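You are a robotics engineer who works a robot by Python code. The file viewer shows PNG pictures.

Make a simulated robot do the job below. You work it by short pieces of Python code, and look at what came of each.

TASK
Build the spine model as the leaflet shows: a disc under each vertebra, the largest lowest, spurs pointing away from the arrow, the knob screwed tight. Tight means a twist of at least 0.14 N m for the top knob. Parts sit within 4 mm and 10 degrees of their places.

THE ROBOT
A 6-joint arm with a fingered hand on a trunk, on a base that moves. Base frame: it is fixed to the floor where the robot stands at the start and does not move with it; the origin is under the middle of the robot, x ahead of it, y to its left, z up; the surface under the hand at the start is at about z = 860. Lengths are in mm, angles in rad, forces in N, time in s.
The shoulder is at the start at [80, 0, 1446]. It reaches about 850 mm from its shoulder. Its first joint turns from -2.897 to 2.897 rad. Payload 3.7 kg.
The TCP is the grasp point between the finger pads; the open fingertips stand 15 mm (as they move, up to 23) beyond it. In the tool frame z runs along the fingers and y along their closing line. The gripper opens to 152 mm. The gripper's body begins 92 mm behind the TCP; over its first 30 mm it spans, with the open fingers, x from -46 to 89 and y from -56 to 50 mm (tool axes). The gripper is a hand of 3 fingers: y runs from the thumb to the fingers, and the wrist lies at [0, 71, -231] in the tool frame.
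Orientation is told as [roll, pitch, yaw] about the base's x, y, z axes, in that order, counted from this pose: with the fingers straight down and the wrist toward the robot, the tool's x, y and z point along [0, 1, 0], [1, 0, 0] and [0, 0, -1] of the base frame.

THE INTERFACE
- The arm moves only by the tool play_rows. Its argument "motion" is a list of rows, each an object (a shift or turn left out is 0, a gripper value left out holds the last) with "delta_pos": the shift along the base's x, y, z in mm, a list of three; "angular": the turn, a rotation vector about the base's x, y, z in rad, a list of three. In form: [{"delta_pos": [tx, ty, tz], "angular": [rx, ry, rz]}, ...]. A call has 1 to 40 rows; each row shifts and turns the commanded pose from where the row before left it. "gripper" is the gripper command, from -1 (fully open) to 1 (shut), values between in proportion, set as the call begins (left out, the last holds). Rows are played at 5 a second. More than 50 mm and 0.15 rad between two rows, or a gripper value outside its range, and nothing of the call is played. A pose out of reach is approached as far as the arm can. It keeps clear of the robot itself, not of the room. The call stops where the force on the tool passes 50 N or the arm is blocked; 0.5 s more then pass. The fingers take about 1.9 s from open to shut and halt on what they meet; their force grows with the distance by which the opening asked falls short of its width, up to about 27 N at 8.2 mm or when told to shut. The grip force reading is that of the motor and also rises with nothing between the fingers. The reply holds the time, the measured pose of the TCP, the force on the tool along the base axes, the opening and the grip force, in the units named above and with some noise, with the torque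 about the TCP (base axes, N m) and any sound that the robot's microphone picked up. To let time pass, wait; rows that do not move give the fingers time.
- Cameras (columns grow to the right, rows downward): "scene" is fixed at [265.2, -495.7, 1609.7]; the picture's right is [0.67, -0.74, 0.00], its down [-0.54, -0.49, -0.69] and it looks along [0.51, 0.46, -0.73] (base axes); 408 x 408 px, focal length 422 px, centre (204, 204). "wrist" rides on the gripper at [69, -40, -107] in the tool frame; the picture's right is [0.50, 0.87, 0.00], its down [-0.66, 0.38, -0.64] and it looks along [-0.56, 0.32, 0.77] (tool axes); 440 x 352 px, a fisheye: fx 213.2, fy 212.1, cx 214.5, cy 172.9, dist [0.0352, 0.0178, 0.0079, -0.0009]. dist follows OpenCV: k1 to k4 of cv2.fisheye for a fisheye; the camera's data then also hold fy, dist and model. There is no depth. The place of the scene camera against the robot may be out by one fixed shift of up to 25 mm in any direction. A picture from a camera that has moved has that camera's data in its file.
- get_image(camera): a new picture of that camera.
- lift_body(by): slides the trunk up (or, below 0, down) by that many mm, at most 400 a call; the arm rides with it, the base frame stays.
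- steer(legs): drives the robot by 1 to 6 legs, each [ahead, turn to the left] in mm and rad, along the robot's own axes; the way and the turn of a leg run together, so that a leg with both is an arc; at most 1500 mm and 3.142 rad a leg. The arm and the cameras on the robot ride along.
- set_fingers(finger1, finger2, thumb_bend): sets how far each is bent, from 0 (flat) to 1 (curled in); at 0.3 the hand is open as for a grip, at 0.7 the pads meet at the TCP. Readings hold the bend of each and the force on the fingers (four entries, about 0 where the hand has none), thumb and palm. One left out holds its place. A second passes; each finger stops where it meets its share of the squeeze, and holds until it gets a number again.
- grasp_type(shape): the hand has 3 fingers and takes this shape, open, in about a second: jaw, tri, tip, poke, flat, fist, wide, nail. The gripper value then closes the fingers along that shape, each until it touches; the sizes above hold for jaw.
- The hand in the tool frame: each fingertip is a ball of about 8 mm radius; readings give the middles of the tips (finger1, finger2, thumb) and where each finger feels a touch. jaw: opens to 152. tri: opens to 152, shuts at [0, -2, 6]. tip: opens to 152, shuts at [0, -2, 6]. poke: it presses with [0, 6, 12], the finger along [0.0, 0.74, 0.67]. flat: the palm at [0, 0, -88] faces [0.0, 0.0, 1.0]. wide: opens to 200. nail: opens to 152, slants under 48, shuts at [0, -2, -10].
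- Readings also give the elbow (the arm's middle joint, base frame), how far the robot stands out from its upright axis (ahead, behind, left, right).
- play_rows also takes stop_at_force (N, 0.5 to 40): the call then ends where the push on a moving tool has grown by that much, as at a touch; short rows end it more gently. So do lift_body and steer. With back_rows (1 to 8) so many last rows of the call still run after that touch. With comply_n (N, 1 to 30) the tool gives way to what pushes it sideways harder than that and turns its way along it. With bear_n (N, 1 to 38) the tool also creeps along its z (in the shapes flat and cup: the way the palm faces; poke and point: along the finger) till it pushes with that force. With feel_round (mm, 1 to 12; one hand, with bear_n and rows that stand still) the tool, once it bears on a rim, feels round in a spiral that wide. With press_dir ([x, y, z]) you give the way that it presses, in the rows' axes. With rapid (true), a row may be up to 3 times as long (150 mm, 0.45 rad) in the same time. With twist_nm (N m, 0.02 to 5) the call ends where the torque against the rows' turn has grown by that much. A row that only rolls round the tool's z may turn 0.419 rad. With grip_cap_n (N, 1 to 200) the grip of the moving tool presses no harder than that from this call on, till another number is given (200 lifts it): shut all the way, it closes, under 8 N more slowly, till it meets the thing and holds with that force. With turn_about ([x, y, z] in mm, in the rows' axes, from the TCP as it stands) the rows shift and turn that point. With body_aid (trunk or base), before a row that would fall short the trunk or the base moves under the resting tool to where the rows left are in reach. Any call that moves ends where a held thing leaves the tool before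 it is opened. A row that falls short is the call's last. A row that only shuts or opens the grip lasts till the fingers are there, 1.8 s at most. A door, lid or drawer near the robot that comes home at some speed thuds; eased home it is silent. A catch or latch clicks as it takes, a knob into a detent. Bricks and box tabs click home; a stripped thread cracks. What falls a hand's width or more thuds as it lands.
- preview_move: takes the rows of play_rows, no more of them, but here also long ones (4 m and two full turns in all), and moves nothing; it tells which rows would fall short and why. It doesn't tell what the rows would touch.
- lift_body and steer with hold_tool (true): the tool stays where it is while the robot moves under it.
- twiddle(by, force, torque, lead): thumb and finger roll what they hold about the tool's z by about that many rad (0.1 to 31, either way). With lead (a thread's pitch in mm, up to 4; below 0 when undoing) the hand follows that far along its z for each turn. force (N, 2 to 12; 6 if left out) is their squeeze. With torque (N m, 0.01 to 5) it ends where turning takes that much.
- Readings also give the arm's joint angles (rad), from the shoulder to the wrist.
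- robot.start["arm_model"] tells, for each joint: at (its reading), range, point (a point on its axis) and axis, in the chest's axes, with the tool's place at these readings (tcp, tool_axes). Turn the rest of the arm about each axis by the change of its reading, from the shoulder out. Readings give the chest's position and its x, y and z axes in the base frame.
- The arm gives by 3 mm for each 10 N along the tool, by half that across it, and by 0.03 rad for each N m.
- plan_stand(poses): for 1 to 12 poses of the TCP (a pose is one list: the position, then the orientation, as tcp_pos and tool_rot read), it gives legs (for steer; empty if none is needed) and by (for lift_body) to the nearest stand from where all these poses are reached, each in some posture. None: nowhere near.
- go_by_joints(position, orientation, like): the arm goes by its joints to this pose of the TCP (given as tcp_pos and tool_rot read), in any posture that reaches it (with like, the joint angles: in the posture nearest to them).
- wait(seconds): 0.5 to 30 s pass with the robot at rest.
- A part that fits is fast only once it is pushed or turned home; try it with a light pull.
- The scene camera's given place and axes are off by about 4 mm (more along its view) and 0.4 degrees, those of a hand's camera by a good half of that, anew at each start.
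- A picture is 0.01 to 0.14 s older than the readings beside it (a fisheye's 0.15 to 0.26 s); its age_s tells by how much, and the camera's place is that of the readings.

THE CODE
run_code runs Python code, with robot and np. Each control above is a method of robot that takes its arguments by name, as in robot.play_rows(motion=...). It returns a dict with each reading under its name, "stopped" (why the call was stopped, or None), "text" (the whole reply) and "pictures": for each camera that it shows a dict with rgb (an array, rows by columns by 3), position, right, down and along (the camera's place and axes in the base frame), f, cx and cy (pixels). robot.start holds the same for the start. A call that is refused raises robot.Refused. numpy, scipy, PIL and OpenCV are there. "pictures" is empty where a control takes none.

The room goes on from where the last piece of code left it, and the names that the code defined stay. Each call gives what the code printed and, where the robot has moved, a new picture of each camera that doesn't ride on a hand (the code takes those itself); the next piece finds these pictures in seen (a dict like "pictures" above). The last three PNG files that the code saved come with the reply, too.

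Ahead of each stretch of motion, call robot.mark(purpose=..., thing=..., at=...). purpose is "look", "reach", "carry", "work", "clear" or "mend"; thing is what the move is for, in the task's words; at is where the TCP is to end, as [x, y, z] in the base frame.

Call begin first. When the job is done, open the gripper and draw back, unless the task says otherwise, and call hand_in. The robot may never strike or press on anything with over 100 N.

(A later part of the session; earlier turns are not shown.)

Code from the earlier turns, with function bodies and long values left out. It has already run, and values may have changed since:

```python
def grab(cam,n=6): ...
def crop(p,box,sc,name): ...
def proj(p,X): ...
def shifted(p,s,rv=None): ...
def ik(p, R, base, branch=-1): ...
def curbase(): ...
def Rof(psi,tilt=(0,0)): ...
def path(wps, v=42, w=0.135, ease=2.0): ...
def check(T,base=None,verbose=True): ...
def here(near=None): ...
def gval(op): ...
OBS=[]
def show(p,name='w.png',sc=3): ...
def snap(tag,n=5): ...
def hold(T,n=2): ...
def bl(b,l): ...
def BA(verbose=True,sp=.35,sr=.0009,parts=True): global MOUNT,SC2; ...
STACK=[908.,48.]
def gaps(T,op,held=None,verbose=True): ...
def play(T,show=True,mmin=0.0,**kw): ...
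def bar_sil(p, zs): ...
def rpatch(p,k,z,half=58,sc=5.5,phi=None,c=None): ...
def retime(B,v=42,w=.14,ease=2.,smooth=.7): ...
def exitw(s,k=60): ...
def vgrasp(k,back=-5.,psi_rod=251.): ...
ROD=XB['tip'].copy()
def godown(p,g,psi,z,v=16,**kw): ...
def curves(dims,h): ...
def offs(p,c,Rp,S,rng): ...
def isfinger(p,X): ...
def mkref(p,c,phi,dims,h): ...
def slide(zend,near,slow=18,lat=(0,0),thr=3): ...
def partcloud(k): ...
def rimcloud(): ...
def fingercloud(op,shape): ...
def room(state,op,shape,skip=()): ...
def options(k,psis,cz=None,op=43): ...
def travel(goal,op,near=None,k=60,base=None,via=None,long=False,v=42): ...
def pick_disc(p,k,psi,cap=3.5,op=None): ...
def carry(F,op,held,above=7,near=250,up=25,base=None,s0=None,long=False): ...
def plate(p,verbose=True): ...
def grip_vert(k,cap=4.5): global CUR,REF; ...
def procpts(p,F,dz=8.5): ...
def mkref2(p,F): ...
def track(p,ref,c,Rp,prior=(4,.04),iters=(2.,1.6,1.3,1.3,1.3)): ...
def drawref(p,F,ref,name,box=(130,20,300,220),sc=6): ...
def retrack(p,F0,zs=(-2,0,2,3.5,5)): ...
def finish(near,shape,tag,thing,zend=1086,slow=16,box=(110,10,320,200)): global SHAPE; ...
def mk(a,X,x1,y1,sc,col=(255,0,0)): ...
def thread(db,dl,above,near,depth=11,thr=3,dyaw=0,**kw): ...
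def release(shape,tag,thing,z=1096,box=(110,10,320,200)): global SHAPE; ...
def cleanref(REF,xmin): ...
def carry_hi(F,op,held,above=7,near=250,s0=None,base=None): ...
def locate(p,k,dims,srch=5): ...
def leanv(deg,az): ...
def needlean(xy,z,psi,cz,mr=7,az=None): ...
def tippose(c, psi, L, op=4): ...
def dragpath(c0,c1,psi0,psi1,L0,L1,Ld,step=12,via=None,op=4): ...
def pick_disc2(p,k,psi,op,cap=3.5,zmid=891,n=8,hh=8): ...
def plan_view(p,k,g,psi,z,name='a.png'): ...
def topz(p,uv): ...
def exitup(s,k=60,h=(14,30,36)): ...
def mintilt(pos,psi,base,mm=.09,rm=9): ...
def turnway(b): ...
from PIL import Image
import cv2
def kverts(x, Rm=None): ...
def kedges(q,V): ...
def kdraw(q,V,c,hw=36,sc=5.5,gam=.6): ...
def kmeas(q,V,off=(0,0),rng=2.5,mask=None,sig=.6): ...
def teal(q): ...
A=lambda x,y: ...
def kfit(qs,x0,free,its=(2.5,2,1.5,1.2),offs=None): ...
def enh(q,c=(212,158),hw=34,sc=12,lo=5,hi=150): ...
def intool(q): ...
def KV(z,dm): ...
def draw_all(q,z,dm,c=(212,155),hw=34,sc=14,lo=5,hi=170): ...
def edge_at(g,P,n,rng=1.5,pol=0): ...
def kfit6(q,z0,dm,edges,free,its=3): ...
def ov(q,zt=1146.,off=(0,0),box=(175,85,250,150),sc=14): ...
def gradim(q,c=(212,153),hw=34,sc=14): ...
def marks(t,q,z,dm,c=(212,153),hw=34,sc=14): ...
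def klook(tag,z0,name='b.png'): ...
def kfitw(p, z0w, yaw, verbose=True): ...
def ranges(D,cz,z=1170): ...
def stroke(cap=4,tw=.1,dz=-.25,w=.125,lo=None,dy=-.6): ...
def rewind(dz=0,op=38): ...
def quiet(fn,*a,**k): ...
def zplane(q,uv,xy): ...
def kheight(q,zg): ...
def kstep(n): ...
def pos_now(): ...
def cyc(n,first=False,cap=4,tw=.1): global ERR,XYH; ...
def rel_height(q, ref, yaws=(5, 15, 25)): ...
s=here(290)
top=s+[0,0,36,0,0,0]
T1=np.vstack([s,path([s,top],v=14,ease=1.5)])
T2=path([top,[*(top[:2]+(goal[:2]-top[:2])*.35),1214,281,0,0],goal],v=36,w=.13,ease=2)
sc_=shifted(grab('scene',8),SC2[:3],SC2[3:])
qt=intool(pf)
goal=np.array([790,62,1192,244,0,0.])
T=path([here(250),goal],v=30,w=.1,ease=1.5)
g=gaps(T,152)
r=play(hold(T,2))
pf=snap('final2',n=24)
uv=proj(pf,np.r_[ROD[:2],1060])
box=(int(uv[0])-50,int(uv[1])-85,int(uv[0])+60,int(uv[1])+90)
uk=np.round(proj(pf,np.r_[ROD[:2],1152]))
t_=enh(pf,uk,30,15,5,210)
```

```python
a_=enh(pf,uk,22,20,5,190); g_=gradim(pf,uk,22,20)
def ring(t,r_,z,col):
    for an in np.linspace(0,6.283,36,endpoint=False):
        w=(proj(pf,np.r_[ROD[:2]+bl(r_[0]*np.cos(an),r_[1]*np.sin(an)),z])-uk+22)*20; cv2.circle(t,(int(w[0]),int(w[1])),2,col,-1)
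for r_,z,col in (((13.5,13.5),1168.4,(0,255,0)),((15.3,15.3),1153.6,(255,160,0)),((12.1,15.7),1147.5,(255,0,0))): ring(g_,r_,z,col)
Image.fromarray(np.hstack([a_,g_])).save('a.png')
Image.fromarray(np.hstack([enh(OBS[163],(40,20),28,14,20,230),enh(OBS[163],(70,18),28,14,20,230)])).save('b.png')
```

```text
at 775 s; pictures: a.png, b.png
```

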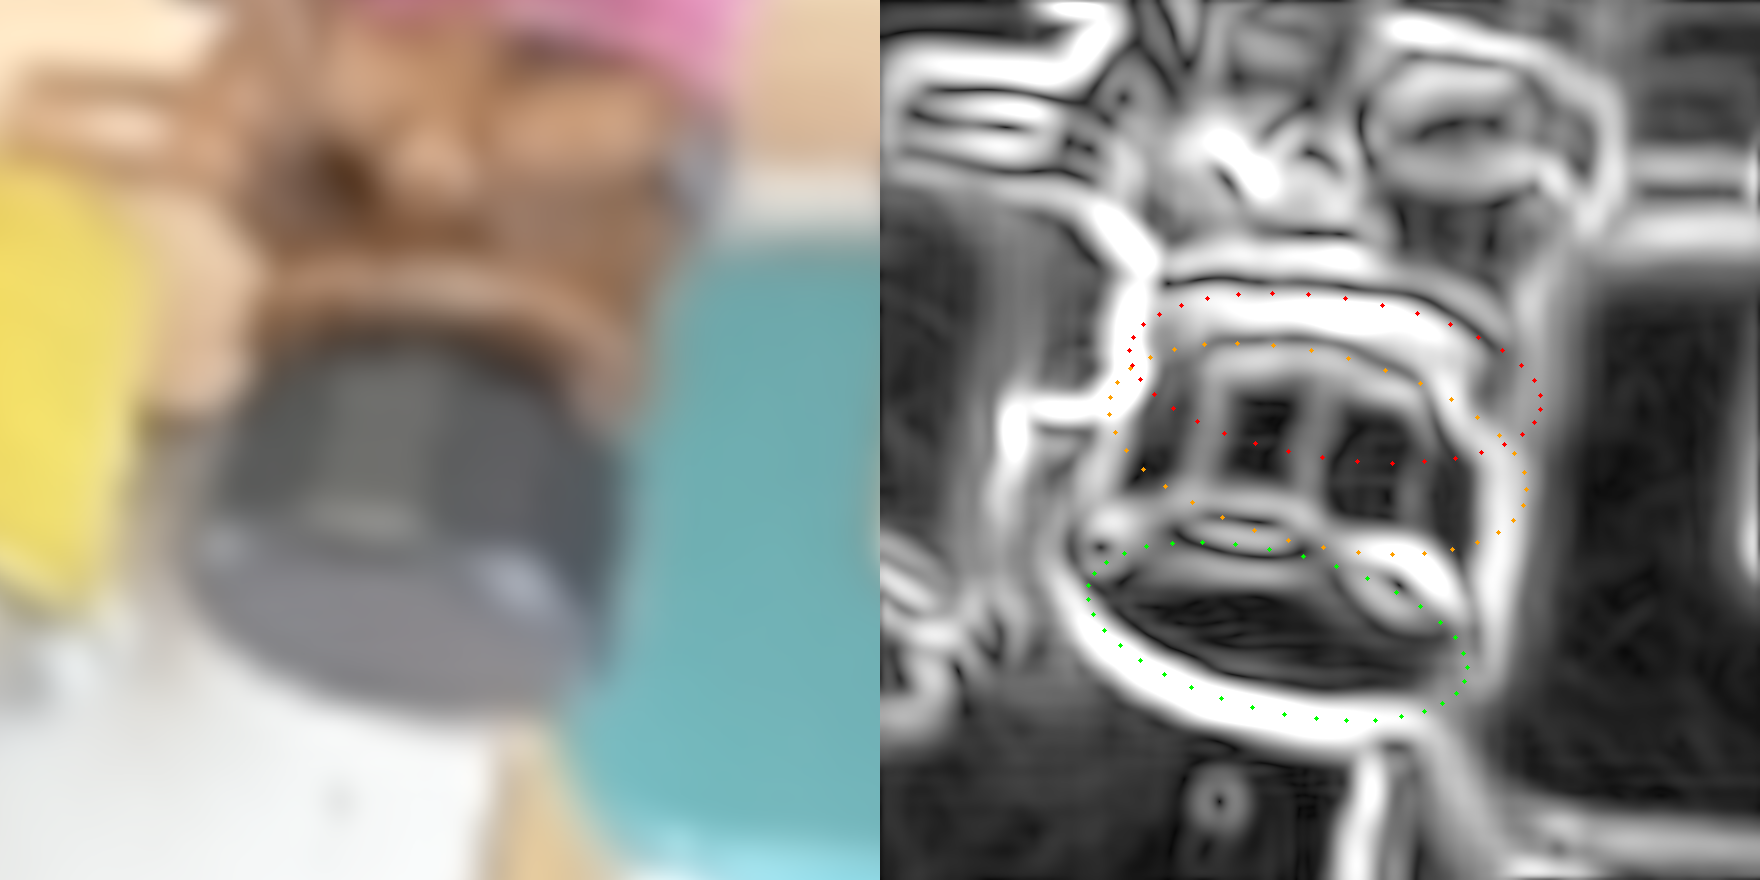

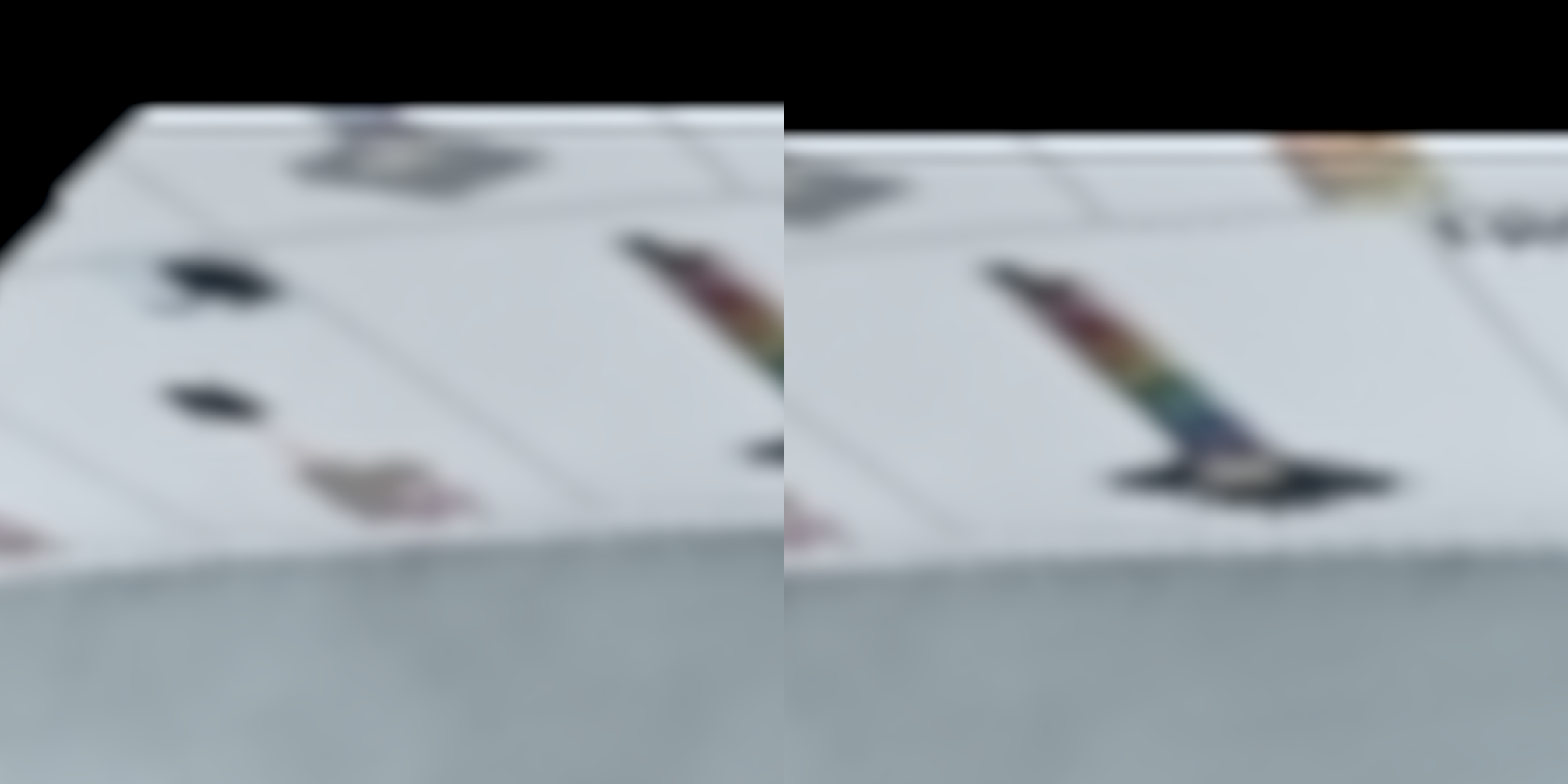

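Request:
hand_in()

```text
Handed in.
```

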